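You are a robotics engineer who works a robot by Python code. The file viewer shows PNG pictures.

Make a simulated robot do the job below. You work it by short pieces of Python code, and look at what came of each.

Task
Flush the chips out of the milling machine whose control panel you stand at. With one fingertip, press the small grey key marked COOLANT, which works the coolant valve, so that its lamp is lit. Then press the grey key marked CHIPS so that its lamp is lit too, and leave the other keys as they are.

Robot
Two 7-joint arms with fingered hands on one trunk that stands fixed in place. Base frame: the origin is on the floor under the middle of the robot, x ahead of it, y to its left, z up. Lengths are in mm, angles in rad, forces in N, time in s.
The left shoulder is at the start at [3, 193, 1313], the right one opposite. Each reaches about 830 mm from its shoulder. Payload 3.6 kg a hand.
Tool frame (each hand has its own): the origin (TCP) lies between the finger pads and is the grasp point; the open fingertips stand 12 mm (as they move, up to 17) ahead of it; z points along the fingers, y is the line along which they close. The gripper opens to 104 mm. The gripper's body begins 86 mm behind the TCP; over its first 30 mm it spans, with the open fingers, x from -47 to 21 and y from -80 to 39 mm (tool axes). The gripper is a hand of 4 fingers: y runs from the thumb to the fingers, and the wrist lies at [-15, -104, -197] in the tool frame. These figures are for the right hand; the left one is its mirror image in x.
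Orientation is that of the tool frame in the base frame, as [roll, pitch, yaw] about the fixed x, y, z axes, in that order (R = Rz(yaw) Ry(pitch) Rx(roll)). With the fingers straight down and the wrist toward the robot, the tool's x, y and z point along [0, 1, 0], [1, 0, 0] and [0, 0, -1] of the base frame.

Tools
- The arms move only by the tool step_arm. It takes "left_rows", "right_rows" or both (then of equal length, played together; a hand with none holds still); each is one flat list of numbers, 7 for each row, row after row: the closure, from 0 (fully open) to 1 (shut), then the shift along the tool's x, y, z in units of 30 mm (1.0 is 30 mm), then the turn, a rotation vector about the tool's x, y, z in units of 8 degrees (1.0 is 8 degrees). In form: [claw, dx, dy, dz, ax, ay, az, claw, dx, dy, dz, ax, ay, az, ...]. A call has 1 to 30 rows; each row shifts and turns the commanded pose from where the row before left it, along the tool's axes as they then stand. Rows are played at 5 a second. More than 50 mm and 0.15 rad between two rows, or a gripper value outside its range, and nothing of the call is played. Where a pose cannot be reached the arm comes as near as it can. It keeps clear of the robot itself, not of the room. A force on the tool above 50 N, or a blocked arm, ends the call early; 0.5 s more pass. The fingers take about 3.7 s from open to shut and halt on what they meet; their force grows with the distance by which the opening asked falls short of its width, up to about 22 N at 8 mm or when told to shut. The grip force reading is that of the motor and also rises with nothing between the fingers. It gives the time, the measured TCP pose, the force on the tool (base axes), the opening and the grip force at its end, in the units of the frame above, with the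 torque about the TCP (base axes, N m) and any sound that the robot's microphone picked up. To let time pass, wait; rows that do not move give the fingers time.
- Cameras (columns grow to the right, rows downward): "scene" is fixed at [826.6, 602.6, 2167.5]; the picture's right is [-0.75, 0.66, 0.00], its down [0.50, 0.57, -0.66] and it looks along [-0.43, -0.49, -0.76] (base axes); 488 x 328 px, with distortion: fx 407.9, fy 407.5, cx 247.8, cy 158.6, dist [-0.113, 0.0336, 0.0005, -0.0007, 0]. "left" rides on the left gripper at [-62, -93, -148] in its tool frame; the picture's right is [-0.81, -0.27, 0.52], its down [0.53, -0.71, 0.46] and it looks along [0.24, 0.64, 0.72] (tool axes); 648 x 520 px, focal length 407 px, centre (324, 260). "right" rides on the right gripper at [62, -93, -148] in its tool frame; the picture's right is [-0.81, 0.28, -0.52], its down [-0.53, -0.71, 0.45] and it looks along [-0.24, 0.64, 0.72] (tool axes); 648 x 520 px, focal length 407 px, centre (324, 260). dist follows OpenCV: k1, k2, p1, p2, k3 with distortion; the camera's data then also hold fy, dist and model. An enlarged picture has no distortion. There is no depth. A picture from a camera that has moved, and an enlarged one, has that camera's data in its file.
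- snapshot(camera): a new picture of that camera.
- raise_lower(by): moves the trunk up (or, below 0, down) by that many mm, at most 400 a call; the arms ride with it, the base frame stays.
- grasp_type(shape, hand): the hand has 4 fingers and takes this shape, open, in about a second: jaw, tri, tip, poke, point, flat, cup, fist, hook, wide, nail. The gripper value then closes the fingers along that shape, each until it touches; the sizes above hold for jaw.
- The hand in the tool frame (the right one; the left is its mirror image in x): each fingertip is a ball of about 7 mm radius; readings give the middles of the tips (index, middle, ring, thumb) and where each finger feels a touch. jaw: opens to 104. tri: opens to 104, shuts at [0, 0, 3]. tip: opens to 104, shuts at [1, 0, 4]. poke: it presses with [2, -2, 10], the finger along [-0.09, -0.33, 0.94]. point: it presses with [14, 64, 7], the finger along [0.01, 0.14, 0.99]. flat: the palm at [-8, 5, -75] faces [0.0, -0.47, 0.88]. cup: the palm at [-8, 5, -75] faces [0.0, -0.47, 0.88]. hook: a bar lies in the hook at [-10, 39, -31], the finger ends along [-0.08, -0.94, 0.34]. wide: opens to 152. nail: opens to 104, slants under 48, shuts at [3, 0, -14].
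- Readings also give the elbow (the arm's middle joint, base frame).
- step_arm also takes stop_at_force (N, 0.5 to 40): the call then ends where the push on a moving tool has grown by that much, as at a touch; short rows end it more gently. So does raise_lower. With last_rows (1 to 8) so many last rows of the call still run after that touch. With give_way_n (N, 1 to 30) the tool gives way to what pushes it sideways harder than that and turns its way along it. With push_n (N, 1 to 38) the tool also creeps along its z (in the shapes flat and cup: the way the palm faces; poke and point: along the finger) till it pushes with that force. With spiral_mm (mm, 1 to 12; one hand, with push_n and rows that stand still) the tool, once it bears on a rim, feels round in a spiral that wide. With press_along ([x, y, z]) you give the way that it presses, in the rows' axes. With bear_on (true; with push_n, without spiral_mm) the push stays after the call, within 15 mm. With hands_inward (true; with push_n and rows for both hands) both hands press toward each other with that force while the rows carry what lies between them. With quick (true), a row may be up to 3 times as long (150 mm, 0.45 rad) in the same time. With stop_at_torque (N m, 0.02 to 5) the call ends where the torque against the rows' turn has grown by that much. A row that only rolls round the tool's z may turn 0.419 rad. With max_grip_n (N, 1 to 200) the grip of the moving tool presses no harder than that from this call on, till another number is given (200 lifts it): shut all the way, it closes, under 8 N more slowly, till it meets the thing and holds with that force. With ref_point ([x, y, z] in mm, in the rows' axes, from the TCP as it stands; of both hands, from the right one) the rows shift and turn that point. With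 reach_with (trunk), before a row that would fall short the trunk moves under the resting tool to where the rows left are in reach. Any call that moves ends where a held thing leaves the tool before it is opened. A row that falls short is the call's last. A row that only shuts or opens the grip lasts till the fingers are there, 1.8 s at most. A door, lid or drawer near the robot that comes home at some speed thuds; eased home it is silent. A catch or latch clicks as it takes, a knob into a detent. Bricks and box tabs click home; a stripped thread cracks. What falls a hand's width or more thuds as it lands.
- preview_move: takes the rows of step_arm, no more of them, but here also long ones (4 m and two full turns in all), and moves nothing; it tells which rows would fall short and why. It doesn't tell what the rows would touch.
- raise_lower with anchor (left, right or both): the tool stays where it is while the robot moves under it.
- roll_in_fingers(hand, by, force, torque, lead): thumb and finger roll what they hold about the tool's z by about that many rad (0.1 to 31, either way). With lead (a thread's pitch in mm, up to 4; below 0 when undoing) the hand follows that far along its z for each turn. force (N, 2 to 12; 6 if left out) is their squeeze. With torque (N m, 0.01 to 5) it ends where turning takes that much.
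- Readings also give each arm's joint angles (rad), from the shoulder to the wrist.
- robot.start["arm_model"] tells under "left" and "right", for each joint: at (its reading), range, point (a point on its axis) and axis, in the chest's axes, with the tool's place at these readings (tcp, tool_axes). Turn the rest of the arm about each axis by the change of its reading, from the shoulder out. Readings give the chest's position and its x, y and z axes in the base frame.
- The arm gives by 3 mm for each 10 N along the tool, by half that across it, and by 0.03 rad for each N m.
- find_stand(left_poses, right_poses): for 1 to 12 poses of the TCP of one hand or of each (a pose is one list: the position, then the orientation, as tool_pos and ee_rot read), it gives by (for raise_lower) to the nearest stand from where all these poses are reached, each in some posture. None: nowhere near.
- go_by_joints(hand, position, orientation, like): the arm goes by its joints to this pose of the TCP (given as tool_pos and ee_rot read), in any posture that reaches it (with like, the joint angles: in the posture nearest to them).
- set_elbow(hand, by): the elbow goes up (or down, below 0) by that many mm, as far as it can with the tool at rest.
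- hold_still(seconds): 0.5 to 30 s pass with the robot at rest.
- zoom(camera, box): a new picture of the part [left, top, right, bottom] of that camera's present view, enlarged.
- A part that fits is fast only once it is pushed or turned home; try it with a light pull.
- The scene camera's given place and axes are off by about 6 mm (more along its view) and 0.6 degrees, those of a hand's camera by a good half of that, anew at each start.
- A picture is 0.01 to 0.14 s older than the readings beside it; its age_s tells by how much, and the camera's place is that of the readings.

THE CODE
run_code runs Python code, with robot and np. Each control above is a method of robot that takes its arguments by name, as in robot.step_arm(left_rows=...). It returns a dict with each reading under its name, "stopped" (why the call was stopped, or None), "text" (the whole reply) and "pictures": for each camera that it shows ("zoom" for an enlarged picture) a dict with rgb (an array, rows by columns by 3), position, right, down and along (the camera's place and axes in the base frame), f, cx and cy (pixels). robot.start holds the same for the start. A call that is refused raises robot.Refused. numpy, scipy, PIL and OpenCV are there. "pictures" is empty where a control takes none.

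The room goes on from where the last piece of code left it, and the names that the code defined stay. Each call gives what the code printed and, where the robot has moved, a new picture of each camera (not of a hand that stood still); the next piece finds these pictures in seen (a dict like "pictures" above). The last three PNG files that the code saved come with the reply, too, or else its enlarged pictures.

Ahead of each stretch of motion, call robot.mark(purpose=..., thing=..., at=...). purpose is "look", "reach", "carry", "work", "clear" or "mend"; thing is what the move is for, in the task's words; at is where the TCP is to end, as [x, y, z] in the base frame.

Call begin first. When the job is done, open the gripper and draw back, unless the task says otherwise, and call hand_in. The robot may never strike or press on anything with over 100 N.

Request:
begin()

```text
The code runs in /workdir/runs/start0.
t: 0.0
left_tool_pos: [228.3, 273.0, 1616.9]
left_ee_rot: [3.141, -0.001, 1.571]
left_force: [-0.3, -0.2, 0.1]
left_ft_torque: [-0.03, 0.01, 0.01]
left_finger_gap: 103.7
left_finger_force: 0.1
left_shape: jaw
left_fingertips: [[-5.9, 59.0, 2.9], [11.4, 59.0, 3.7], [28.9, 59.1, 0.1], [-0.2, -58.5, 2.4]]
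left_joint angles: [0.236, 2.461, 0.911, 1.234, 2.251, -1.913, 0.405]
left_elbow: [-9.9, 372.8, 1566.7]
right_tool_pos: [286.8, 50.6, 1615.9]
right_ee_rot: [-3.14, -0.002, 1.57]
right_force: [0.4, -0.4, -0.6]
right_ft_torque: [0.01, 0.0, 0.01]
right_finger_gap: 104.0
right_finger_force: 0.1
right_shape: jaw
right_fingertips: [[6.3, 58.0, 3.0], [-11.2, 59.1, 3.7], [-28.0, 59.0, -0.1], [-0.4, -59.1, 2.0]]
right_joint angles: [2.932, -0.038, -1.616, 0.766, -1.087, 1.944, -2.257]
right_elbow: [103.7, -151.0, 1607.7]
trunk travel left (down, up): [-536.0, 0.0]
chest position: [-16.8, -0.6, 1314.4]
chest axes: [[0.993, 0.0, -0.1183], [0.0, 1.0, 0.0], [0.1183, 0.0, 0.993]]
at 0 s; pictures: scene, right, left
```

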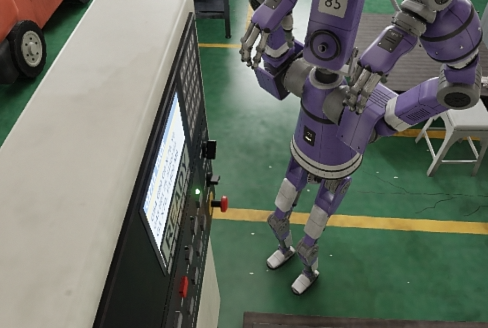

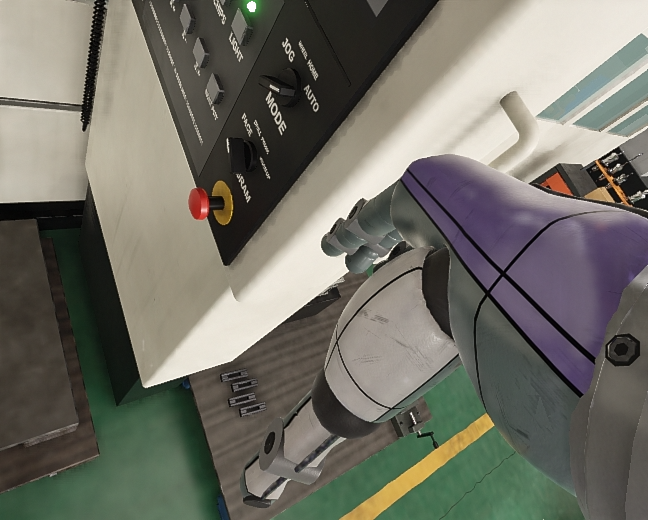

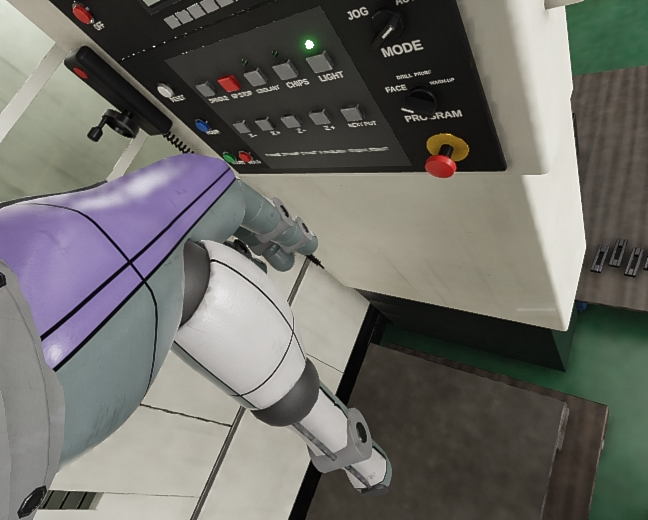

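```python
from PIL import Image
S=robot.start
print(S.keys())
for k,p in S['pictures'].items():
    print(k,{a:(b if a!='rgb' else b.shape) for a,b in p.items()})
print(S['arm_model'])
zl=robot.zoom(camera='left',box=[180,20,380,180])
zr=robot.zoom(camera='right',box=[140,0,340,160])
zs=robot.zoom(camera='scene',box=[150,130,270,320])
for z in (zl,zr,zs):
    print({a:(b if a!='rgb' else b.shape) for a,b in z['pictures']['zoom'].items()})
```

```text
dict_keys(['stopped', 'text', 't', 'left_tool_pos', 'left_ee_rot', 'left_force', 'left_ft_torque', 'left_finger_gap', 'left_finger_force', 'left_shape', 'left_fingertips', 'left_joint angles', 'left_elbow', 'right_tool_pos', 'right_ee_rot', 'right_force', 'right_ft_torque', 'right_finger_gap', 'right_finger_force', 'right_shape', 'right_fingertips', 'right_joint angles', 'right_elbow', 'trunk travel left (down, up)', 'chest position', 'chest axes', 'pictures', 'arm_model'])
scene {'position': array([ 826.6,  602.6, 2167.5]), 'right': array([-0.7537,  0.6572,  0.    ]), 'down': array([ 0.4966,  0.5695, -0.655 ]), 'along': array([-0.4305, -0.4936, -0.7557]), 'f': 407.9, 'cx': 247.8, 'cy': 158.6, 'fy': 407.5, 'dist': array([-0.113 ,  0.0336,  0.0005, -0.0007,  0.    ]), 'model': 'radial', 'age_s': 0.023, 'rgb': (328, 488, 3)}
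right {'position': array([ 195. ,  112.6, 1763.2]), 'right': array([ 0.2739, -0.8115,  0.5162]), 'down': array([-0.7147, -0.5309, -0.4555]), 'along': array([ 0.6435, -0.2442, -0.7254]), 'f': 406.8, 'cx': 324.0, 'cy': 260.0, 'age_s': 0.051, 'rgb': (520, 648, 3)}
left {'position': array([ 136.8,  209.3, 1764.6]), 'right': array([-0.2749, -0.8106, -0.5172]), 'down': array([-0.7122,  0.533 , -0.4568]), 'along': array([ 0.6459,  0.2428, -0.7238]), 'f': 406.8, 'cx': 324.0, 'cy': 260.0, 'age_s': 0.053, 'rgb': (520, 648, 3)}
{'left': {'at': [0.23562, 2.46057, 0.91071, 1.23342, 2.25165, -1.91236, 0.40439], 'range': [[-1.15192, 2.96706], [-0.40143, 2.56563], [-2.56563, 2.56563], [0.03491, 2.51327], [-2.86234, 2.86234], [-2.00713, 2.00713], [-3.00197, 3.00197]], 'point': [[20.0, 124.6, 0.0], [20.0, 192.6, 0.0], [3.0, 251.5, 70.7], [-22.6, 371.1, 254.0], [4.0, 360.2, 346.3], [81.0, 287.6, 511.0], [119.1, 287.6, 471.4]], 'axis': [[0.0, -1.0, 0.0], [0.9724, 0.0, 0.2334], [0.1813, -0.6296, -0.7555], [0.8582, 0.4764, -0.1911], [-0.3931, 0.3708, -0.8414], [-0.2838, -0.9193, -0.2725], [-0.6923, -0.0001, 0.7216]], 'slides': [False, False, False, False, False, False, False], 'tcp': [208.1, 272.6, 327.6], 'tool_axes': [[-0.0001, 1.0, 0.0001], [0.9929, 0.0001, 0.1187], [0.1187, 0.0001, -0.9929]]}, 'right': {'at': [2.93303, -0.0377, -1.61548, 0.76637, -1.08734, 1.94412, -2.25619], 'range': [[-1.15192, 2.96706], [-0.40143, 2.56563], [-2.56563, 2.56563], [0.03491, 2.51327], [-2.86234, 2.86234], [-2.00713, 2.00713], [-3.00197, 3.00197]], 'point': [[20.0, -124.6, 0.0], [20.0, -192.6, 0.0], [39.3, -189.1, 91.5], [85.6, -151.7, 303.7], [105.1, -105.6, 386.4], [139.1, 35.3, 518.1], [177.2, 35.3, 478.3]], 'axis': [[0.0, -1.0, 0.0], [0.9783, 0.0, -0.2071], [0.2069, 0.0377, 0.9776], [-0.9777, 0.0447, 0.2052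], [0.174, 0.7195, 0.6724], [-0.5586, 0.6344, -0.5343], [0.6916, 0.0008, -0.7222]], 'slides': [False, False, False, False, False, False, False], 'tcp': [266.1, 50.5, 334.5], 'tool_axes': [[0.0008, 1.0, 0.0019], [0.993, -0.001, 0.1177], [0.1177, 0.0018, -0.993]]}}
{'position': array([ 136.8,  209.3, 1764.6]), 'right': array([-0.2749, -0.8106, -0.5172]), 'down': array([-0.7122,  0.533 , -0.4568]), 'along': array([ 0.6459,  0.2428, -0.7238]), 'f': 1318.2, 'cx': 466.6, 'cy': 778.4, 'age_s': 0.053, 'rgb': (520, 648, 3)}
{'position': array([ 195. ,  112.6, 1763.2]), 'right': array([ 0.2739, -0.8115,  0.5162]), 'down': array([-0.7147, -0.5309, -0.4555]), 'along': array([ 0.6435, -0.2442, -0.7254]), 'f': 1318.2, 'cx': 596.2, 'cy': 842.4, 'age_s': 0.051, 'rgb': (520, 648, 3)}
{'position': array([ 826.6,  602.6, 2167.5]), 'right': array([-0.7537,  0.6572,  0.    ]), 'down': array([ 0.4966,  0.5695, -0.655 ]), 'along': array([-0.4305, -0.4936, -0.7557]), 'f': 687.9, 'cx': 309.2, 'cy': 48.5, 'age_s': 0.023, 'rgb': (327, 488, 3)}
at 0 s; pictures: 002_zoom.png, 003_zoom.png, 004_zoom.png
```

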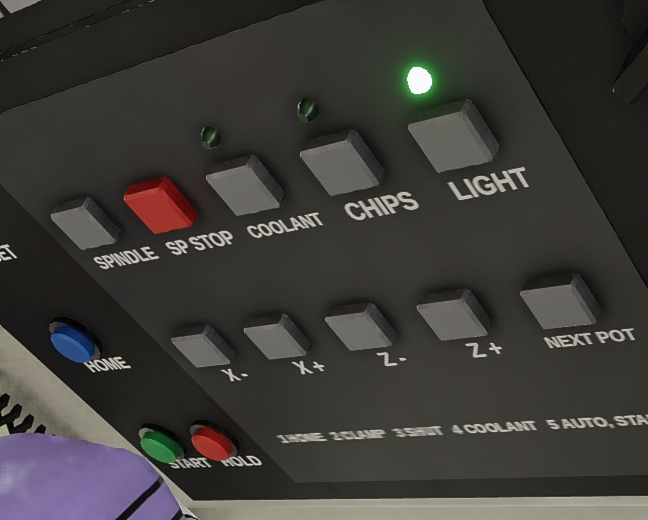

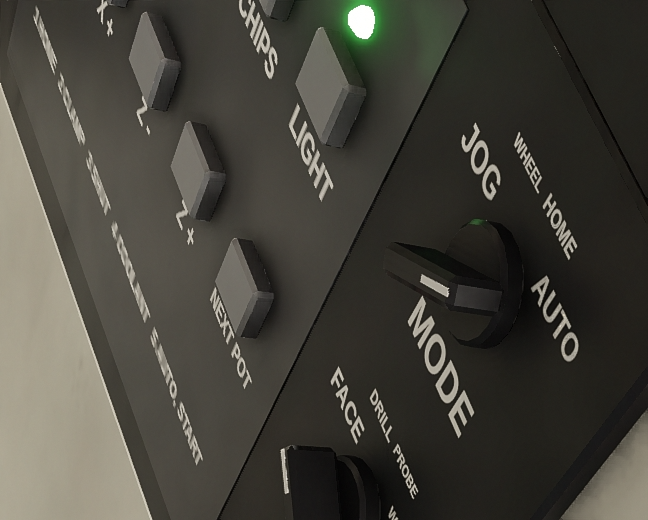

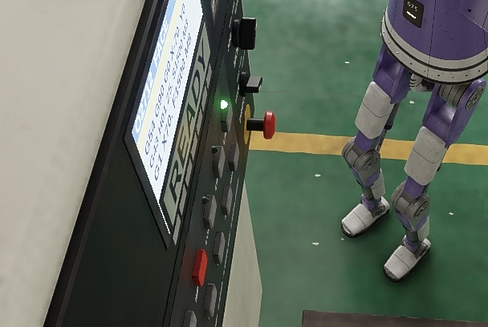

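```python
def ray(p,u,v):
    d=p['right']*(u-p['cx'])/p['f']+p['down']*(v-p['cy'])/p.get('fy',p['f'])+p['along']
    return np.array(p['position']),d/np.linalg.norm(d)
def tri(*rs):
    A=np.zeros((3,3));b=np.zeros(3)
    for o,d in rs:
        M=np.eye(3)-np.outer(d,d);A+=M;b+=M@o
    x=np.linalg.solve(A,b)
    return x,[np.linalg.norm(np.cross(x-o,d)) for o,d in rs]
def proj(p,X):
    d=np.array(X)-p['position']
    z=d@p['along']
    return np.array([p['cx']+p['f']*(d@p['right'])/z,p['cy']+p.get('fy',p['f'])*(d@p['down'])/z])
L0,R0,S0=[z['pictures']['zoom'] for z in (zl,zr,zs)]
np.set_printoptions(precision=2,suppress=True)
print('lamp',tri(ray(L0,419,80),ray(R0,361.5,21)),tri(ray(L0,419,80),ray(R0,361.5,21),ray(S0,224,104)))
L1=robot.zoom(camera='left',box=[235,25,343,111])['pictures']['zoom']
R1=robot.zoom(camera='right',box=[160,0,295,108])['pictures']['zoom']
S1=robot.zoom(camera='scene',box=[150,180,250,300])['pictures']['zoom']
```

```text
lamp (array([ 607.36,  204.37, 1552.7 ]), [np.float64(0.9218807382074847), np.float64(0.9218807382077174)]) (array([ 601.8 ,  203.37, 1555.64]), [np.float64(1.3673518640689108), np.float64(1.0843008981603501), np.float64(0.9573459637112373)])
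at 0 s; pictures: 005_zoom.png, 006_zoom.png, 007_zoom.png
```

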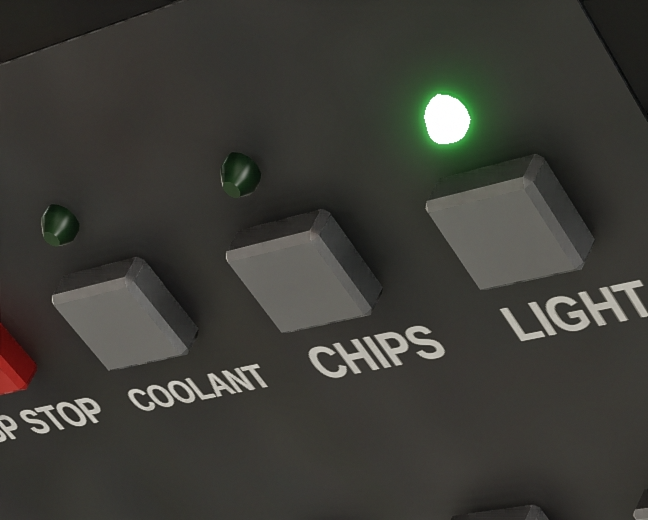

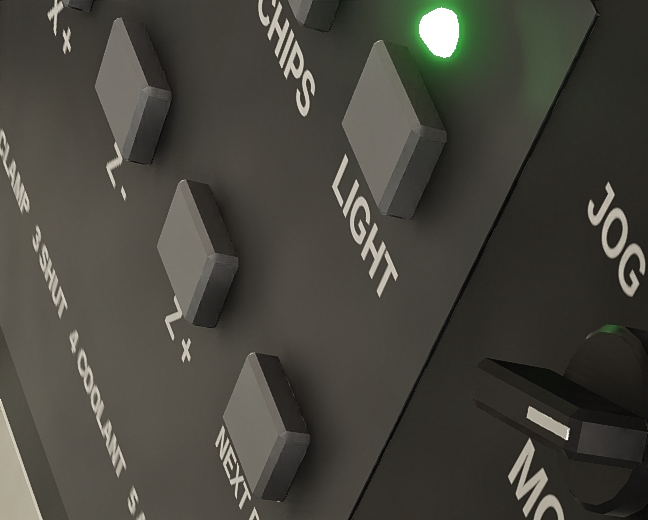

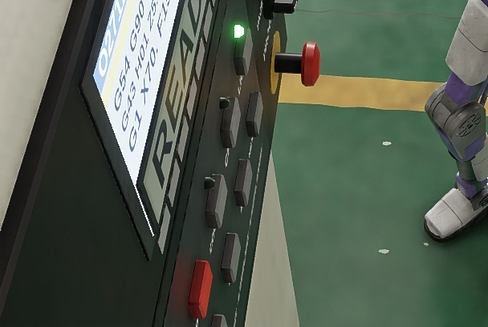

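```python
lc=[(427,208),(524,183),(579,266),(482,290)]; rc=[(376,43),(417,130),(383,212),(343,124)]
for a,b in zip(lc,rc): print(tri(ray(L1,*a),ray(R1,*b)))
print('light',tri(ray(L1,503,237),ray(R1,380,127),ray(S1,247,50)))
print('chips',tri(ray(L1,297,285),ray(S1,235,122)))
print('cool',tri(ray(L1,118,326),ray(S1,220,201)))
print('spstop',tri(ray(L0,156,210),ray(S1,205,290)))
print('nextpot',tri(ray(L0,555,307),ray(R1,254,428)))
print('z+',tri(ray(L0,449,318),ray(R1,186,253)),tri(ray(L0,449,318),ray(R1,186,253),ray(S1,258,115)))
print('z-',tri(ray(L0,356,329),ray(R1,121,90)),tri(ray(L0,356,329),ray(R1,121,90),ray(S1,246,182)))
print('x+',tri(ray(L0,273,340),ray(S1,234,257)))
PL,PR=S['pictures']['left'],S['pictures']['right']
print('estop',tri(ray(PL,440.5,167),ray(PR,197,204),ray(S1,314,63)))
# panel direction from vanishing points in left camera
def plane(p,a,b):
    n=np.cross(ray(p,*a)[1],ray(p,*b)[1]);return n/np.linalg.norm(n)
n1=plane(L0,(0,111),(330,0)); n2=plane(L0,(296,482),(647,475)); d=np.cross(n1,n2);print('horizontal',d/np.linalg.norm(d))
n1=plane(L0,(483,0),(647,287)); n2=plane(L0,(0,187),(296,482)); d=np.cross(n1,n2);print('vertical',d/np.linalg.norm(d))
```

```text
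(array([ 613.48,  216.36, 1538.85]), [np.float64(0.9430982480491937), np.float64(0.9430982480494202)])
(array([ 598.01,  198.8 , 1537.9 ]), [np.float64(1.105844797928074), np.float64(1.105844797928168)])
(array([ 597.63,  198.41, 1518.23]), [np.float64(1.073999908038587), np.float64(1.073999908038329)])
(array([ 613.82,  216.48, 1518.91]), [np.float64(0.653101428188587), np.float64(0.6531014281887627)])
light (array([ 599.09,  206.15, 1532.53]), [np.float64(1.5722416862288082), np.float64(1.0494008673255137), np.float64(1.2334742700801955)])
chips (array([ 640.64,  247.04, 1531.93]), [np.float64(0.23839057041533307), np.float64(0.2383905704152712)])
cool (array([ 682.57,  287.18, 1530.76]), [np.float64(0.1402249144913073), np.float64(0.14022491449114022)])
spstop (array([ 724.47,  328.2 , 1530.23]), [np.float64(1.1765814111506498), np.float64(1.1765814111504915)])
nextpot (array([ 605.14,  207.54, 1446.63]), [np.float64(1.7785667424527603), np.float64(1.7785667424530698)])
z+ (array([ 642.99,  246.85, 1448.67]), [np.float64(1.6704733644371552), np.float64(1.670473364437167)]) (array([ 605.79,  234.62, 1476.72]), [np.float64(10.122712528643392), np.float64(3.042573638285804), np.float64(11.551584758621159)])
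z- (array([ 680.32,  285.93, 1450.21]), [np.float64(1.467700732404535), np.float64(1.4677007324047044)]) (array([ 644.51,  271.68, 1475.23]), [np.float64(9.578276953729587), np.float64(2.990588833772539), np.float64(11.29957551776536)])
x+ (array([ 684.48,  309.62, 1475.23]), [np.float64(9.650017097866128), np.float64(9.650017097866144)])
estop (array([ 506.44,  153.04, 1373.46]), [np.float64(1.7463312778775715), np.float64(1.6570948384491322), np.float64(1.983249960828665)])
horizontal [0.7  0.71 0.01]
vertical [-0.03 -0.    1.  ]
at 0 s; pictures: none, as the robot has not moved
```

```python
from scipy.spatial.transform import Rotation as Ro
h=np.array([0.717,0.697,0]);h/=np.linalg.norm(h); n=np.array([h[1],-h[0],0]); up=np.array([0,0,1.])
COOL=np.array([683.,287.3,1531]);CHIP=np.array([641.,247,1531.7])
def pose(r,hand='left'): return np.array(r[hand+'_tool_pos']),Ro.from_euler('xyz',r[hand+'_ee_rot']).as_matrix()
def rows_through(p,R,pts,claw=0):
    out=[]
    for q,Q in pts:
        out+= [claw,*(R.T@(q-p)/30),*(Ro.from_matrix(R.T@Q).as_rotvec()/np.radians(8))]
        p,R=q,Q
    return [float(x) for x in out]
def line(p,R,q,Q,N,ease=False):
    w=Ro.from_matrix(R.T@Q).as_rotvec()
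    ss=np.arange(1,N+1)/N
    if ease: ss=0.5*ss+0.5*(1-np.cos(np.pi*ss))/2
    return [(p+(q-p)*s,R@Ro.from_rotvec(w*s).as_matrix()) for s in ss]
p0,Rs=pose(S)
Rb=np.column_stack([np.cross(up,n),up,n])
tipL=np.array([-2,-2,10.])
for tilt in (0,10,19):
  for roll in (-60,-30,0,30):
    Q=Rb@Ro.from_euler('z',roll,degrees=True).as_matrix()@Ro.from_euler('x',-tilt,degrees=True).as_matrix()
    q=COOL-70*n-Q@tipL
    pts=line(p0,Rs,q,Q,20)+[(q+75*n,Q),(q+40*n+CHIP-COOL,Q),(q+75*n+CHIP-COOL,Q)]
    r=robot.preview_move(left_rows=rows_through(p0,Rs,pts))
    print(tilt,roll,'finger',Q@[0.09,-0.33,0.94],'wrist',q+Q@[15,-104,-197],r['text'][:400])
```

```text
0 -60 finger [ 0.48 -0.84 -0.24] wrist [ 432.68  430.27 1465.28] every row is in reach
left fingertips at the last pose, as now bent (base frame): [[675.0, 283.0, 1564.0], [683.0, 289.0, 1550.0], [687.0, 298.0, 1536.0], [604.0, 215.0, 1501.0]]
0 -30 finger [ 0.59 -0.73 -0.33] wrist [ 463.91  460.63 1434.17] left hand would fall short: row 18, 19, 20, 21, 22, 23 (row 18: joint 1, 5 at its end (1 is at the shoulder); short by 8.0 mm and 0.035 rad; another posture of the arm reaches the last pose; with reach_with the robot looks for a place from which the rows are in reach)
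left fingertips at the last pose, as now bent (base frame): [[658.0, 266.0, 1585.0], [670.0, 276.0, 1577.0], [678.0, 290.0, 1570.0]
0 0 finger [ 0.72 -0.61 -0.33] wrist [ 502.11  497.77 1429.  ] left hand would fall short: row 17, 18, 19, 20, 21, 22, 23 (row 17: joint 1, 5 at its end (1 is at the shoulder); short by 16.0 mm and 0.07 rad; another posture of the arm reaches the last pose; with reach_with the robot looks for a place from which the rows are in reach)
left fingertips at the last pose, as now bent (base frame): [[637.0, 245.0, 1591.0], [649.0, 256.0, 1592.0], [659.0, 271.0, 159
0 30 finger [ 0.83 -0.5  -0.24] wrist [ 537.05  531.73 1451.17] left hand would fall short: row 16, 17, 18, 19, 20, 21, 22, 23 (row 16: joint 1, 5 at its end (1 is at the shoulder); short by 6.0 mm and 0.035 rad; the last pose is in reach with the trunk moved by -50.0 mm; with reach_with the robot looks for a place from which the rows are in reach)
left fingertips at the last pose, as now bent (base frame): [[615.0, 225.0, 1580.0], [626.0, 234.0, 1590.0], [634
10 -60 finger [ 0.62 -0.77 -0.16] wrist [ 425.86  394.55 1448.08] every row is in reach
left fingertips at the last pose, as now bent (base frame): [[667.0, 289.0, 1564.0], [674.0, 295.0, 1549.0], [678.0, 304.0, 1535.0], [611.0, 207.0, 1501.0]]
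10 -30 finger [ 0.68 -0.71 -0.19] wrist [ 466.12  433.69 1404.38] left hand would fall short: row 17, 18, 19, 20, 21, 22, 23 (row 17: joint 1 at its end (1 is at the shoulder); short by 7.0 mm and 0.035 rad; another posture of the arm reaches the last pose; with reach_with the robot looks for a place from which the rows are in reach)
left fingertips at the last pose, as now bent (base frame): [[651.0, 273.0, 1582.0], [662.0, 283.0, 1575.0], [670.0, 296.0, 1567.0
10 0 finger [ 0.75 -0.64 -0.16] wrist [ 516.65  482.81 1394.6 ] left hand would fall short: row 16, 17, 18, 19, 20, 21, 22, 23 (row 16: joint 1, 5 at its end (1 is at the shoulder); short by 20.0 mm and 0.087 rad; another posture of the arm reaches the last pose; with reach_with the robot looks for a place from which the rows are in reach)
left fingertips at the last pose, as now bent (base frame): [[630.0, 253.0, 1588.0], [642.0, 264.0, 1590.0], [652.0, 279.0
10 30 finger [ 0.8  -0.59 -0.1 ] wrist [ 563.92  528.76 1421.38] left hand would fall short: row 15, 16, 17, 18, 19, 20, 21, 22, 23 (row 15: joint 1, 5 at its end (1 is at the shoulder); short by 11.0 mm and 0.07 rad; no clear posture reaches the last pose from here; it does with the tool turned by [0.052, 0.14, 0.506] rad about the base axes; with reach_with the robot looks for a place from which the rows are in reach)
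left fingertips at the last pose, as now 
19 -60 finger [ 0.72 -0.69 -0.08] wrist [ 425.29  361.05 1434.36] left hand would fall short: row 21 (row 21: joint 1, 7 at its end (1 is at the shoulder); short by 50.0 mm and 0.017 rad; another posture of the arm reaches the last pose; with reach_with the robot looks for a place from which the rows are in reach)
left fingertips at the last pose, as now bent (base frame): [[659.0, 293.0, 1562.0], [666.0, 299.0, 1548.0], [669.0, 308.0, 1533.0], [618.0, 202.0, 15
19 -30 finger [ 0.75 -0.66 -0.05] wrist [ 472.75  407.18 1380.61] left hand would fall short: row 17, 18, 19, 20, 21, 22, 23 (row 17: joint 1, 7 at its end (1 is at the shoulder); short by 8.0 mm and 0.035 rad; another posture of the arm reaches the last pose; with reach_with the robot looks for a place from which the rows are in reach)
left fingertips at the last pose, as now bent (base frame): [[643.0, 278.0, 1580.0], [655.0, 288.0, 1572.0], [662.0, 301.0, 156
19 0 finger [ 0.76 -0.65 -0.01] wrist [ 533.12  465.87 1367.16] left hand would fall short: row 15, 16, 17, 18, 19, 20, 21, 22, 23 (row 15: joint 1, 5 at its end (1 is at the shoulder); short by 16.0 mm and 0.087 rad; another posture of the arm reaches the last pose; with reach_with the robot looks for a place from which the rows are in reach)
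left fingertips at the last pose, as now bent (base frame): [[623.0, 259.0, 1586.0], [636.0, 270.0, 1587.0], [645.0, 2
19 30 finger [ 0.75 -0.66  0.04] wrist [ 590.22  521.38 1397.61] left hand would fall short: row 14, 15, 16, 17, 18, 19, 20, 21, 22, 23 (row 14: joint 1, 5 at its end (1 is at the shoulder); short by 11.0 mm and 0.07 rad; no clear posture reaches the last pose from here; it does with the tool turned by [0.017, 0.192, 0.489] rad about the base axes; with reach_with the robot looks for a place from which the rows are in reach)
left fingertips at the last pose, as
at 0 s; pictures: scene
```

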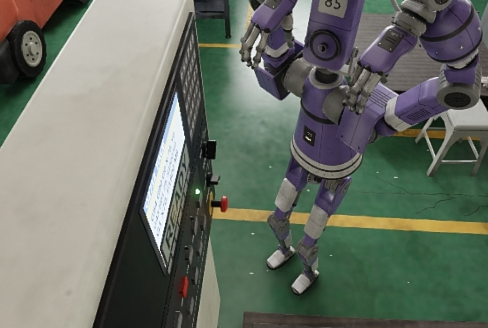

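```python
from scipy.optimize import least_squares
M=S['arm_model']['left'];q0=np.array(M['at']);rng=np.array(M['range']);PT=np.array(M['point']);AX=np.array(M['axis'])
Cp=np.array(S['chest position']);CR=np.array(S['chest axes']).T
def fk(q):
    R=np.eye(3);t=np.zeros(3);pts=[]
    for i in range(7):
        pts.append(Cp+CR@(R@PT[i]+t))
        Ri=Ro.from_rotvec(AX[i]/np.linalg.norm(AX[i])*(q[i]-q0[i])).as_matrix()
        t=t+R@(PT[i]-Ri@PT[i]);R=R@Ri
    return Cp+CR@(R@np.array(M['tcp'])+t),CR@R@np.array(M['tool_axes']).T,np.array(pts)
print(fk(q0))
def ik(p,R,qi,w=0.5,wm=0.0):
    def f(q):
        a,b,_=fk(q)
        return np.r_[a-p,200*Ro.from_matrix(R.T@b).as_rotvec(),w*(q-qi),wm*((q-rng.mean(1))/(np.diff(rng)[:,0]/2))**5]
    s=least_squares(f,np.clip(qi,rng[:,0]+1e-3,rng[:,1]-1e-3),bounds=(rng[:,0],rng[:,1]))
    return s.x,np.linalg.norm(s.fun[:6])
for tilt in (0,10,19):
  for roll in (-120,-105,-90,-75,-60):
    Q=Rb@Ro.from_euler('z',roll,degrees=True).as_matrix()@Ro.from_euler('x',-tilt,degrees=True).as_matrix()
    q=COOL-70*n-Q@tipL
    pts=line(p0,Rs,q,Q,20)+[(q+40*n,Q),(q+80*n,Q),(q+40*n,Q),(q+40*n+CHIP-COOL,Q),(q+80*n+CHIP-COOL,Q)]
    r=robot.preview_move(left_rows=rows_through(p0,Rs,pts))
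    j=q0;es=[]
    for i,(a,b) in enumerate(pts[:22]):
        j,e=ik(a,b,j,2,0.7);es.append(e)
    print(tilt,roll,j,'err %.1f'%max(es),'elbow',fk(j)[2][3],r['text'].split('\n')[0][:150])
```

```text
(array([ 228.6 ,  272.  , 1615.09]), array([[-0.,  1.,  0.],
       [ 1.,  0.,  0.],
       [ 0.,  0., -1.]]), array([[   3.06,  124.  , 1312.03],
       [   3.06,  192.  , 1312.03],
       [  -5.46,  250.9 , 1384.25],
       [  -9.19,  370.5 , 1569.3 ],
       [  28.14,  359.6 , 1657.8 ],
       [ 124.08,  287.  , 1812.24],
       [ 157.23,  287.  , 1768.41]]))
0 -120 [-0.69  2.46  0.96  0.92  2.23 -0.59  1.84] err 0.0 elbow [ 201.27  370.69 1476.3 ] every row is in reach
0 -105 [-0.65  2.42  0.85  1.06  2.11 -0.33  1.8 ] err 0.0 elbow [ 190.22  381.45 1477.18] every row is in reach
0 -90 [-0.6   2.44  0.67  1.14  2.07 -0.04  1.73] err 0.0 elbow [ 185.19  380.4  1483.88] every row is in reach
0 -75 [-0.67  2.4   0.73  1.16  2.21  0.14  1.32] err 0.0 elbow [ 190.35  389.55 1467.24] every row is in reach
0 -60 [-1.09  2.27  1.47  1.12  2.19  0.05  0.65] err 0.1 elbow [ 211.95  412.87 1388.04] every row is in reach
10 -120 [-0.61  2.52  0.86  0.99  1.96 -0.64  2.19] err 0.0 elbow [ 194.61  356.16 1497.92] every row is in reach
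10 -105 [-0.56  2.48  0.75  1.17  1.53 -0.4   2.47] err 0.0 elbow [ 181.69  368.77 1499.22] every row is in reach
10 -90 [-0.75  2.34  1.07  1.27  0.81 -0.44  2.73] err 0.0 elbow [ 190.89  399.41 1453.08] every row is in reach
10 -75 [-1.    2.26  1.4   1.31  0.3  -0.42  2.79] err 0.1 elbow [ 203.9   414.43 1403.61] every row is in reach
10 -60 [-1.15  2.25  1.55  1.28 -0.22 -0.35  3.  ] err 3.8 elbow [ 211.84  416.75 1376.03] every row is in reach
19 -120 [-0.61  2.57  0.92  0.99  1.71 -0.79  2.41] err 0.0 elbow [ 199.51  342.5  1504.27] every row is in reach
19 -105 [-0.59  2.49  0.86  1.21  1.23 -0.64  2.72] err 0.0 elbow [ 187.7   363.09 1498.67] every row is in reach
19 -90 [-0.75  2.37  1.09  1.34  0.65 -0.68  2.9 ] err 0.0 elbow [ 196.63  391.01 1457.37] every row is in reach
19 -75 [-0.96  2.3   1.31  1.38  0.17 -0.67  2.98] err 0.0 elbow [ 207.77  406.31 1413.82] every row is in reach
19 -60 [-1.15  2.27  1.52  1.36 -0.23 -0.61  3.  ] err 7.7 elbow [ 216.94  411.66 1376.85] left hand would fall short: row 21, 22, 23 (row 21: joint 1, 7 at its end (1 is at the shoulder); short by 10.0 mm and 0.017 rad; another posture of t
at 0 s; pictures: scene
```

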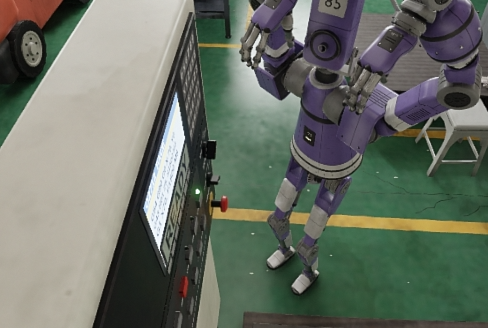

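```python
Q=Rb@Ro.from_euler('z',-105,degrees=True).as_matrix()@Ro.from_euler('x',-10,degrees=True).as_matrix()
q=COOL-60*n-Q@tipL
robot.mark(purpose='reach',thing='COOLANT key',at=q.tolist())
r=robot.grasp_type(shape='poke',hand='left');print(r['text'])
```

```text
t: 1.6
left_tool_pos: [228.1, 273.0, 1617.0]
left_ee_rot: [3.141, -0.001, 1.571]
left_force: [0.5, 0.1, 0.2]
left_ft_torque: [0.01, 0.01, 0.01]
left_finger_gap: 0.0
left_finger_force: 0.0
left_shape: poke
left_fingertips: [[-0.8, 6.3, 4.6], [9.1, -3.9, -45.2], [25.0, -7.4, -51.9], [-10.6, 1.5, -37.5]]
left_joint angles: [0.236, 2.461, 0.911, 1.234, 2.251, -1.913, 0.405]
left_elbow: [-9.9, 372.8, 1566.7]
right_tool_pos: [286.6, 50.6, 1616.0]
right_ee_rot: [-3.14, -0.002, 1.57]
right_force: [-0.9, 0.3, -1.0]
right_ft_torque: [-0.06, -0.03, 0.01]
right_finger_gap: 104.0
right_finger_force: 0.2
right_shape: jaw
right_fingertips: [[6.3, 58.0, 3.0], [-11.2, 59.1, 3.7], [-28.0, 59.0, -0.1], [-0.4, -59.1, 2.0]]
right_joint angles: [2.932, -0.038, -1.616, 0.766, -1.087, 1.944, -2.257]
right_elbow: [103.7, -151.0, 1607.7]
trunk travel left (down, up): [-536.0, 0.0]
chest position: [-16.9, -0.6, 1314.4]
chest axes: [[0.993, 0.0, -0.1182], [0.0, 1.0, 0.0], [0.1182, 0.0, 0.993]]
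at 2 s; pictures: scene, left
```

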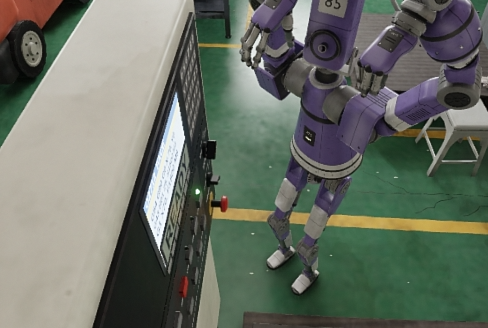

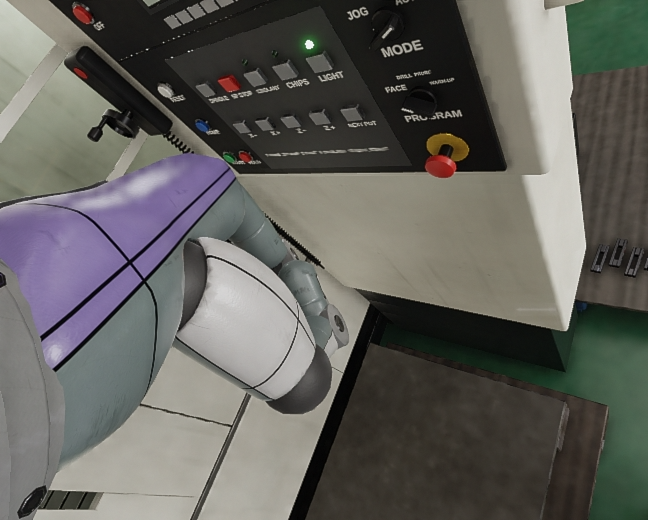

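```python
p,R=pose(r)
tipc=np.array([-1.,4,4.5])
q=COOL-(55+7)*n-Q@tipc
ang=Ro.from_matrix(R.T@Q).magnitude();print(ang,q)
N=int(min(30,np.ceil(ang*1.29/0.14)))
rows=rows_through(p,R,line(p,R,q,Q,N,ease=True))
pv=robot.preview_move(left_rows=rows);print(N,pv['text'])
if pv['text'].startswith('every row'):
    robot.mark(purpose='reach',thing='COOLANT key',at=q.tolist())
    r=robot.step_arm(left_rows=rows);print(r['text'])
```

```text
1.8626470200210787 [ 633.72  331.08 1531.26]
18 every row is in reach
left fingertips at the last pose, as now bent (base frame): [[641.0, 333.0, 1529.0], [594.0, 353.0, 1524.0], [583.0, 351.0, 1510.0], [605.0, 357.0, 1542.0]]
t: 5.7
left_tool_pos: [635.3, 329.7, 1528.8]
left_ee_rot: [-1.748, 1.304, -2.378]
left_force: [-0.3, 0.0, 0.8]
left_ft_torque: [-0.04, -0.03, 0.0]
left_finger_gap: 0.0
left_finger_force: 0.0
left_shape: poke
left_fingertips: [[-2.7, 1.3, 3.4], [9.0, -4.4, -47.3], [25.5, -6.7, -55.3], [-6.2, -2.6, -41.3]]
left_joint angles: [-0.319, 2.396, 0.473, 1.353, 1.679, -0.298, 2.396]
left_elbow: [126.9, 394.5, 1518.5]
right_tool_pos: [286.4, 49.7, 1615.8]
right_ee_rot: [-3.138, -0.002, 1.57]
right_force: [-0.1, -0.7, 0.1]
right_ft_torque: [0.03, 0.03, 0.03]
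right_finger_gap: 104.0
right_finger_force: 0.0
right_shape: jaw
right_fingertips: [[6.3, 58.0, 3.0], [-11.2, 59.1, 3.7], [-28.0, 59.0, -0.1], [-0.4, -59.1, 2.0]]
right_joint angles: [2.936, -0.038, -1.614, 0.764, -1.087, 1.946, -2.257]
right_elbow: [105.0, -152.5, 1606.0]
left joints allow a turn about the tool's z of: [0.0, -1.047]
trunk travel left (down, up): [-536.0, 0.0]
chest position: [-17.0, -1.0, 1314.9]
chest axes: [[0.9926, 0.0, -0.1218], [0.0, 1.0, 0.0001], [0.1218, -0.0001, 0.9926]]
at 6 s; pictures: scene, left
```

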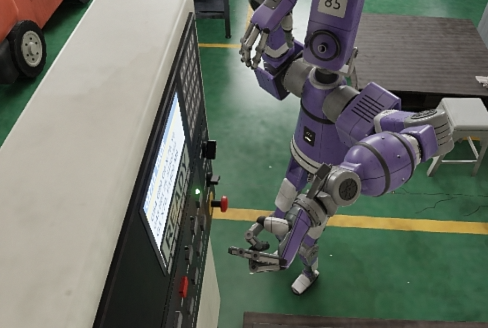

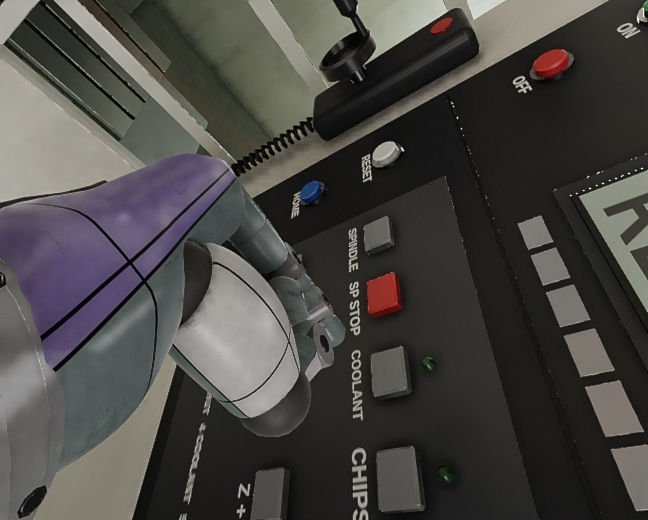

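```python
L2=robot.zoom(camera='left',box=[290,290,452,420])['pictures']['zoom']
L3=robot.zoom(camera='left',box=[325,390,487,520])['pictures']['zoom']
z=robot.zoom(camera='scene',box=[165,215,285,305]);S2=z['pictures']['zoom'];print(z['text'])
```

```text
3.53 times; it has an f, cx and cy of its own
at 6 s; pictures: 042_zoom.png, 043_zoom.png, 044_zoom.png
```

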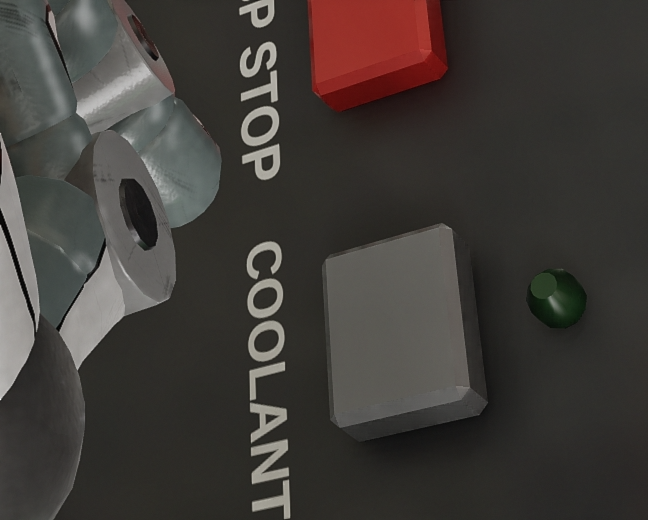

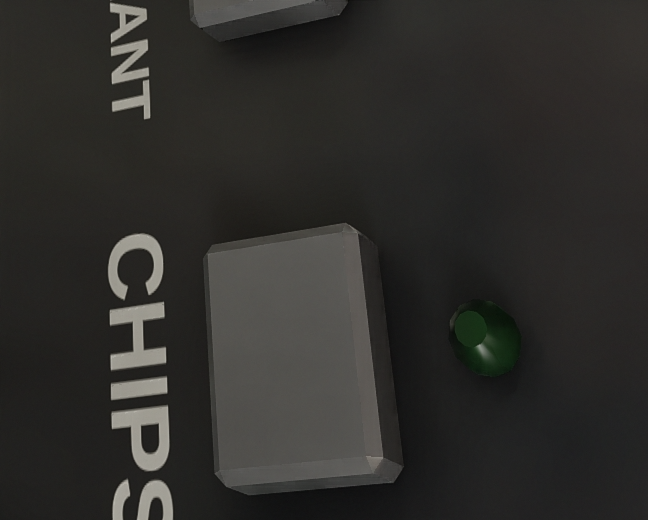

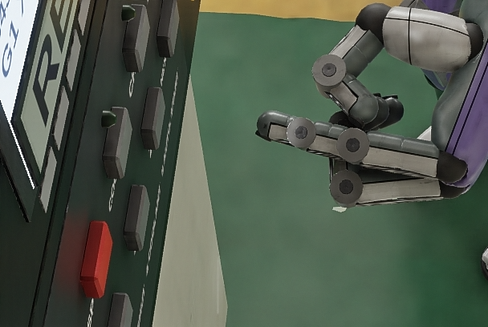

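```python
def ctr(c):
    c=[np.r_[x,1.] for x in c];m=np.cross(np.cross(c[0],c[2]),np.cross(c[1],c[3]));return m[:2]/m[2]
c1=[(53,300),(127,284),(182,354),(108,369)];c2=[(437,231),(456,387),(335,415),(326,260)]
k1=[(227,259),(311,238),(367,316),(282,332)];k2=[(342,232),(366,457),(220,467),(208,253)]
for a,b in zip(c1,c2): print(tri(ray(L1,*a),ray(L2,*b)))
for a,b in zip(k1,k2): print(tri(ray(L1,*a),ray(L3,*b)))
A=tri(ray(L1,*ctr(c1)),ray(L2,*ctr(c2)));B=tri(ray(L1,*ctr(k1)),ray(L3,*ctr(k2)));print(A,B)
print(tri(ray(L1,*ctr(c1)),ray(L2,*ctr(c2)),ray(S2,126,143)))
p,R=pose(r);tipc=np.array([-2.6,0.8,3.4]);T=p+R@tipc;print(T,proj(L2,T),proj(S2,T),proj(S2,A[0]))
print(tri(ray(L2,165,175),ray(S2,272,126)))
```

```text
(array([ 711.57,  298.91, 1530.9 ]), [np.float64(1.43920517829431), np.float64(1.4392051782942221)])
(array([ 693.83,  281.17, 1530.85]), [np.float64(0.9500528274758894), np.float64(0.9500528274755636)])
(array([ 693.  ,  281.38, 1511.43]), [np.float64(0.6709539019714981), np.float64(0.6709539019715435)])
(array([ 710.4 ,  299.35, 1511.72]), [np.float64(0.8913546898645768), np.float64(0.8913546898644497)])
(array([ 669.82,  258.11, 1531.28]), [np.float64(1.0168981309288478), np.float64(1.0168981309289522)])
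(array([ 652.1 ,  240.15, 1531.24]), [np.float64(0.9838283732658895), np.float64(0.9838283732660525)])
(array([ 652.42,  240.24, 1511.06]), [np.float64(0.3635398372523531), np.float64(0.36353983725249145)])
(array([ 669.47,  258.23, 1511.69]), [np.float64(0.7109045918703121), np.float64(0.7109045918702472)])
(array([ 702.49,  290.2 , 1521.16]), [np.float64(0.9738644763559797), np.float64(0.9738644763558586)]) (array([ 660.74,  249.31, 1521.43]), [np.float64(0.8219480527182099), np.float64(0.8219480527181756)])
(array([ 682.99,  290.7 , 1529.86]), [np.float64(3.3545283284546317), np.float64(5.338473682008466), np.float64(2.575377913115687)])
[ 638.98  328.78 1530.94] [189.   192.23] [246.21 147.1 ] [ 94.52 180.61]
(array([ 624.53,  332.61, 1537.42]), [np.float64(1.3385155881706698), np.float64(1.3385155881705408)])
at 6 s; pictures: none, as the robot has not moved
```

```python
PL2=seen['left']
L4=robot.zoom(camera='left',box=[280,130,510,314])['pictures']['zoom']
S3=robot.zoom(camera='scene',box=[180,225,262,280])['pictures']['zoom']
S4=robot.zoom(camera='scene',box=[165,178,247,233])['pictures']['zoom']
Image.fromarray(L4['rgb']).save('a.png')
Image.fromarray(S3['rgb']).resize((976,S3['rgb'].shape[0]*2),Image.BICUBIC).save('b.png')
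Image.fromarray(S4['rgb']).resize((976,S4['rgb'].shape[0]*2),Image.BICUBIC).save('c.png')
```

```text
at 6 s; pictures: a.png, b.png, c.png
```

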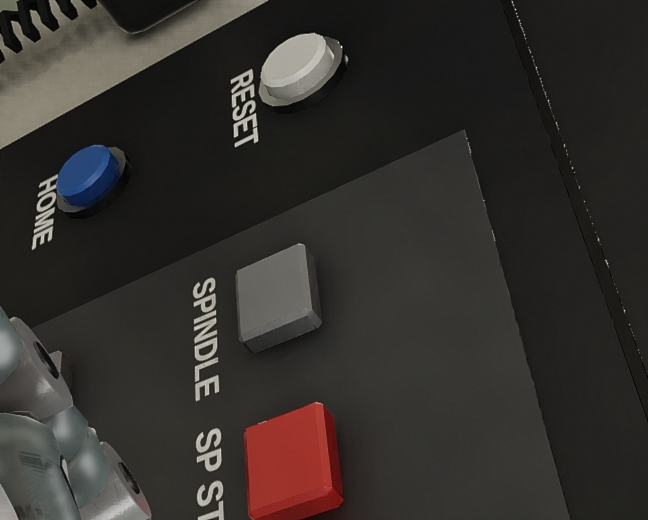

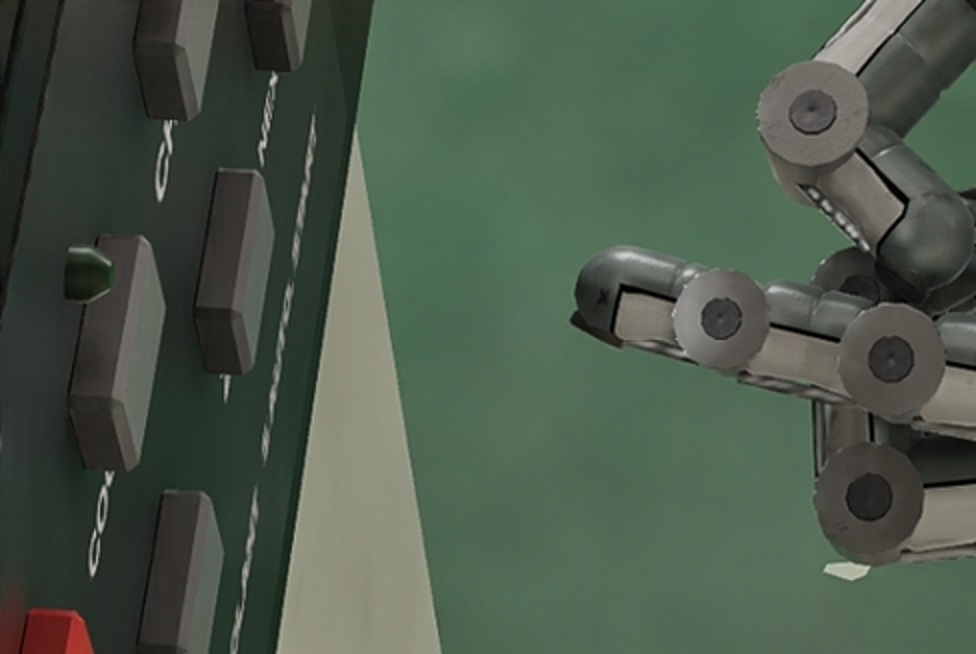

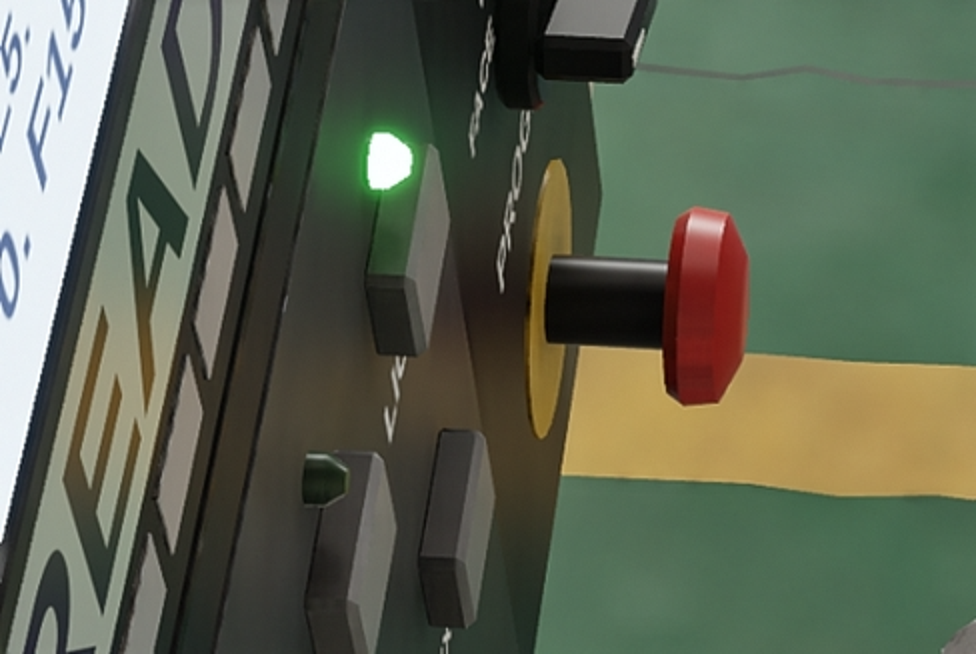

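```python
H=lambda u,v:(u/2,v/2)
obs={
'cool':[('l',L1,ctr(c1)),('l',L2,ctr(c2)),('s',S3,H(145,352))],
'chip':[('l',L1,ctr(k1)),('l',L3,ctr(k2)),('s',S4,H(378,558))],
'light':[('l',L1,ctr(lc)),('r',R1,ctr(rc)),('s',S4,H(433,248))],
'clamp':[('l',L1,(53,237)),('l',L2,(543,285)),('s',S3,H(113,273))],
'klamp':[('l',L1,(232,188)),('l',L3,(470,328)),('s',S4,H(348,479))],
'llamp':[('l',L1,(447,119)),('r',R1,(439,32)),('s',S4,H(388,161))],
'spin':[('l',L0,(80,228)),('l',L4,(272,294))],
'home':[('l',L0,(69,344)),('l',L4,(84,170))],
'reset':[('l',PL,(163,91)),('l',L4,(294,60))],
'estop':[('l',PL,(440.5,168)),('r',PR,(195,204)),('s',S4,H(745,305))],
'z+':[('l',L0,(449,318)),('r',R1,(186,253)),('s',S3,H(258,272))],
'np':[('l',L0,(555,307)),('r',R1,(254,428)),('s',S4,H(481,528))],
}
names=list(obs)
def adj(p,e):
    B=np.column_stack([p['right'],p['down'],p['along']]);B2=B@Ro.from_rotvec(e[3:]).as_matrix()
    d=dict(p);d.update(position=p['position']+B@e[:3],right=B2[:,0],down=B2[:,1],along=B2[:,2]);return d
sig={'l':np.r_[[2.5]*3,[np.radians(.3)]*3],'r':np.r_[[2.5]*3,[np.radians(.3)]*3],'s':np.r_[5,5,8,[np.radians(.5)]*3]}
def res(x):
    E={k:x[6*i:6*i+6]*sig[k] for i,k in enumerate('lrs')};X=x[18:].reshape(-1,3);o=list(x[:18])
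    for nm,Xi in zip(names,X):
        for c,p,uv in obs[nm]:
            o+=list((proj(adj(p,E[c]),Xi)-uv)/p['f']/0.002)
    o+=list((proj(adj(S3,E['s']),T)-H(620,292))/S3['f']/0.002)
    o+=list((proj(adj(L2,E['l']),T)-(168,175))/L2['f']/0.008)
    o+=[(X[0,2]-X[i,2])/0.7 for i in (1,2,6)]
    return np.array(o)
x0=np.r_[np.zeros(18),np.concatenate([tri(*[ray(p,*uv) for c,p,uv in obs[nm]])[0] for nm in names])]
s=least_squares(res,x0);print(s.cost,s.x[:18]);X=dict(zip(names,s.x[18:].reshape(-1,3)))
E={k:s.x[6*i:6*i+6]*sig[k] for i,k in enumerate('lrs')}
for k in X: print(k,X[k],'rel tip h,n,z',np.array([h,n,up])@(X[k]-T))
print(np.sqrt(np.diag(np.linalg.inv(s.jac.T@s.jac)))[18:24]);print(s.fun[18:])
```

```text
11.360778150205805 [ 0.25  0.76 -1.69 -0.18  0.6   0.58  0.83  0.42  0.11 -0.17  0.69  0.03
 -0.58  1.26  0.26 -0.98 -1.5  -0.26]
cool [ 696.66  288.02 1523.1 ] rel tip h,n,z [12.95 69.43 -7.84]
chip [ 655.66  247.23 1523.04] rel tip h,n,z [-44.88  70.1   -7.9 ]
light [ 614.65  205.43 1523.19] rel tip h,n,z [-103.43   71.49   -7.75]
clamp [ 698.3   286.74 1546.84] rel tip h,n,z [13.23 71.49 15.89]
klamp [ 657.41  245.69 1546.83] rel tip h,n,z [-44.7   72.43  15.89]
llamp [ 617.85  202.36 1547.06] rel tip h,n,z [-103.28   75.92   16.12]
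spin [ 778.53  368.55 1523.26] rel tip h,n,z [127.78  68.75  -7.69]
home [ 855.87  440.54 1450.5 ] rel tip h,n,z [233.42  71.05 -80.45]
reset [ 853.29  440.33 1537.61] rel tip h,n,z [231.42  69.4    6.67]
estop [ 518.41  150.34 1356.43] rel tip h,n,z [-210.83   43.91 -174.51]
z+ [ 656.26  246.34 1438.72] rel tip h,n,z [-45.08  71.16 -92.22]
np [ 614.71  205.4  1438.55] rel tip h,n,z [-103.41   71.55  -92.39]
[1.68 0.9  1.04 1.53 1.02 1.09]
[-0.46 -0.02  0.04  0.07 -0.07 -0.2  -0.41 -0.17  0.1   0.29  0.28  1.
 -0.02 -0.31 -0.12  0.23  0.24  0.4  -0.63  0.01 -0.13  0.24 -0.22  0.05
 -0.31 -0.12 -0.    0.18  0.06  0.55 -0.21 -0.06  0.3   0.15  0.49  0.29
  0.83 -0.22 -0.13 -0.35  0.12  0.17  0.12 -0.04  0.82 -0.05  0.15 -0.44
 -1.01  0.7   0.46  0.52 -0.71 -0.86  0.38  0.28 -0.15 -0.36 -0.44 -0.22
  0.67 -0.09 -0.21 -0.45  0.02  0.17  0.01 -0.95  0.78 -0.61  0.08 -0.13
 -0.23]
at 6 s; pictures: none, as the robot has not moved
```

```python
h=X['spin']-X['light'];h[2]=0;h/=np.linalg.norm(h);n=np.array([h[1],-h[0],0])
COOL=X['cool']+0.5*h;CHIP=X['chip']+0.5*h
cmd=(q.copy(),Q.copy())
p,R=pose(r);print('cmd-meas',q-p,Ro.from_matrix(R.T@Q).as_rotvec())
print(robot.preview_move(left_rows=[0]*7)['text'], p+R@np.array(r['left_fingertips'][0]), q+Q@np.array(r['left_fingertips'][0]))
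q1=COOL-(15+7)*n-R@tipc
robot.mark(purpose='reach',thing='COOLANT key',at=q1.tolist())
r=robot.step_arm(left_rows=rows_through(p,R,line(p,R,q1,R,5,ease=True)));print(r['text'])
p,R=pose(r);T2=p+R@np.array(r['left_fingertips'][0]);print(q1,np.array([h,n,up])@(COOL-T2))
L5=robot.zoom(camera='left',box=[280,280,442,410])['pictures']['zoom']
S5=robot.zoom(camera='scene',box=[170,225,252,280])['pictures']['zoom']
print(proj(adj(L5,E['l']),X['cool']),proj(adj(L5,E['l']),X['clamp']),proj(adj(S5,E['s']),T2))
```

```text
cmd-meas [-1.58  1.38  2.46] [-0. -0.  0.]
every row is in reach
left fingertips at the last pose, as now bent (base frame): [[637.0, 330.0, 1533.0], [592.0, 354.0, 1525.0], [581.0, 353.0, 1510.0], [600.0, 354.0, 1538.0]] [ 639.28  329.19 1530.91] [ 637.7   330.58 1533.38]
t: 7.2
left_tool_pos: [675.7, 307.4, 1523.7]
left_ee_rot: [-1.75, 1.305, -2.374]
left_force: [0.3, -0.2, 0.1]
left_ft_torque: [0.01, -0.05, 0.03]
left_finger_gap: 0.0
left_finger_force: 0.0
left_shape: poke
left_fingertips: [[-2.7, 1.3, 3.4], [9.0, -4.4, -47.3], [25.5, -6.7, -55.3], [-6.2, -2.6, -41.3]]
left_joint angles: [-0.529, 2.435, 0.712, 1.201, 1.557, -0.379, 2.435]
left_elbow: [173.0, 381.9, 1495.9]
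right_tool_pos: [286.7, 49.9, 1615.5]
right_ee_rot: [-3.14, -0.002, 1.57]
right_force: [-0.4, 0.7, 0.1]
right_ft_torque: [0.0, -0.04, 0.01]
right_finger_gap: 104.0
right_finger_force: 0.0
right_shape: jaw
right_fingertips: [[6.3, 58.0, 3.0], [-11.2, 59.1, 3.7], [-28.0, 59.0, -0.1], [-0.4, -59.1, 2.0]]
right_joint angles: [2.937, -0.04, -1.606, 0.759, -1.096, 1.951, -2.257]
right_elbow: [104.3, -152.4, 1604.5]
left joints allow a turn about the tool's z of: [0.0, -0.698]
trunk travel left (down, up): [-536.0, 0.0]
chest position: [-16.9, -0.9, 1314.4]
chest axes: [[0.9922, 0.0, -0.1246], [0.0, 1.0, 0.0], [0.1246, 0.0, 0.9922]]
[ 677.81  304.88 1520.96] [-0.8  25.37 -2.71]
[300.28 297.39] [480.98 252.69] [214.87 180.54]
at 7 s; pictures: scene, left, 050_zoom.png, 051_zoom.png
```

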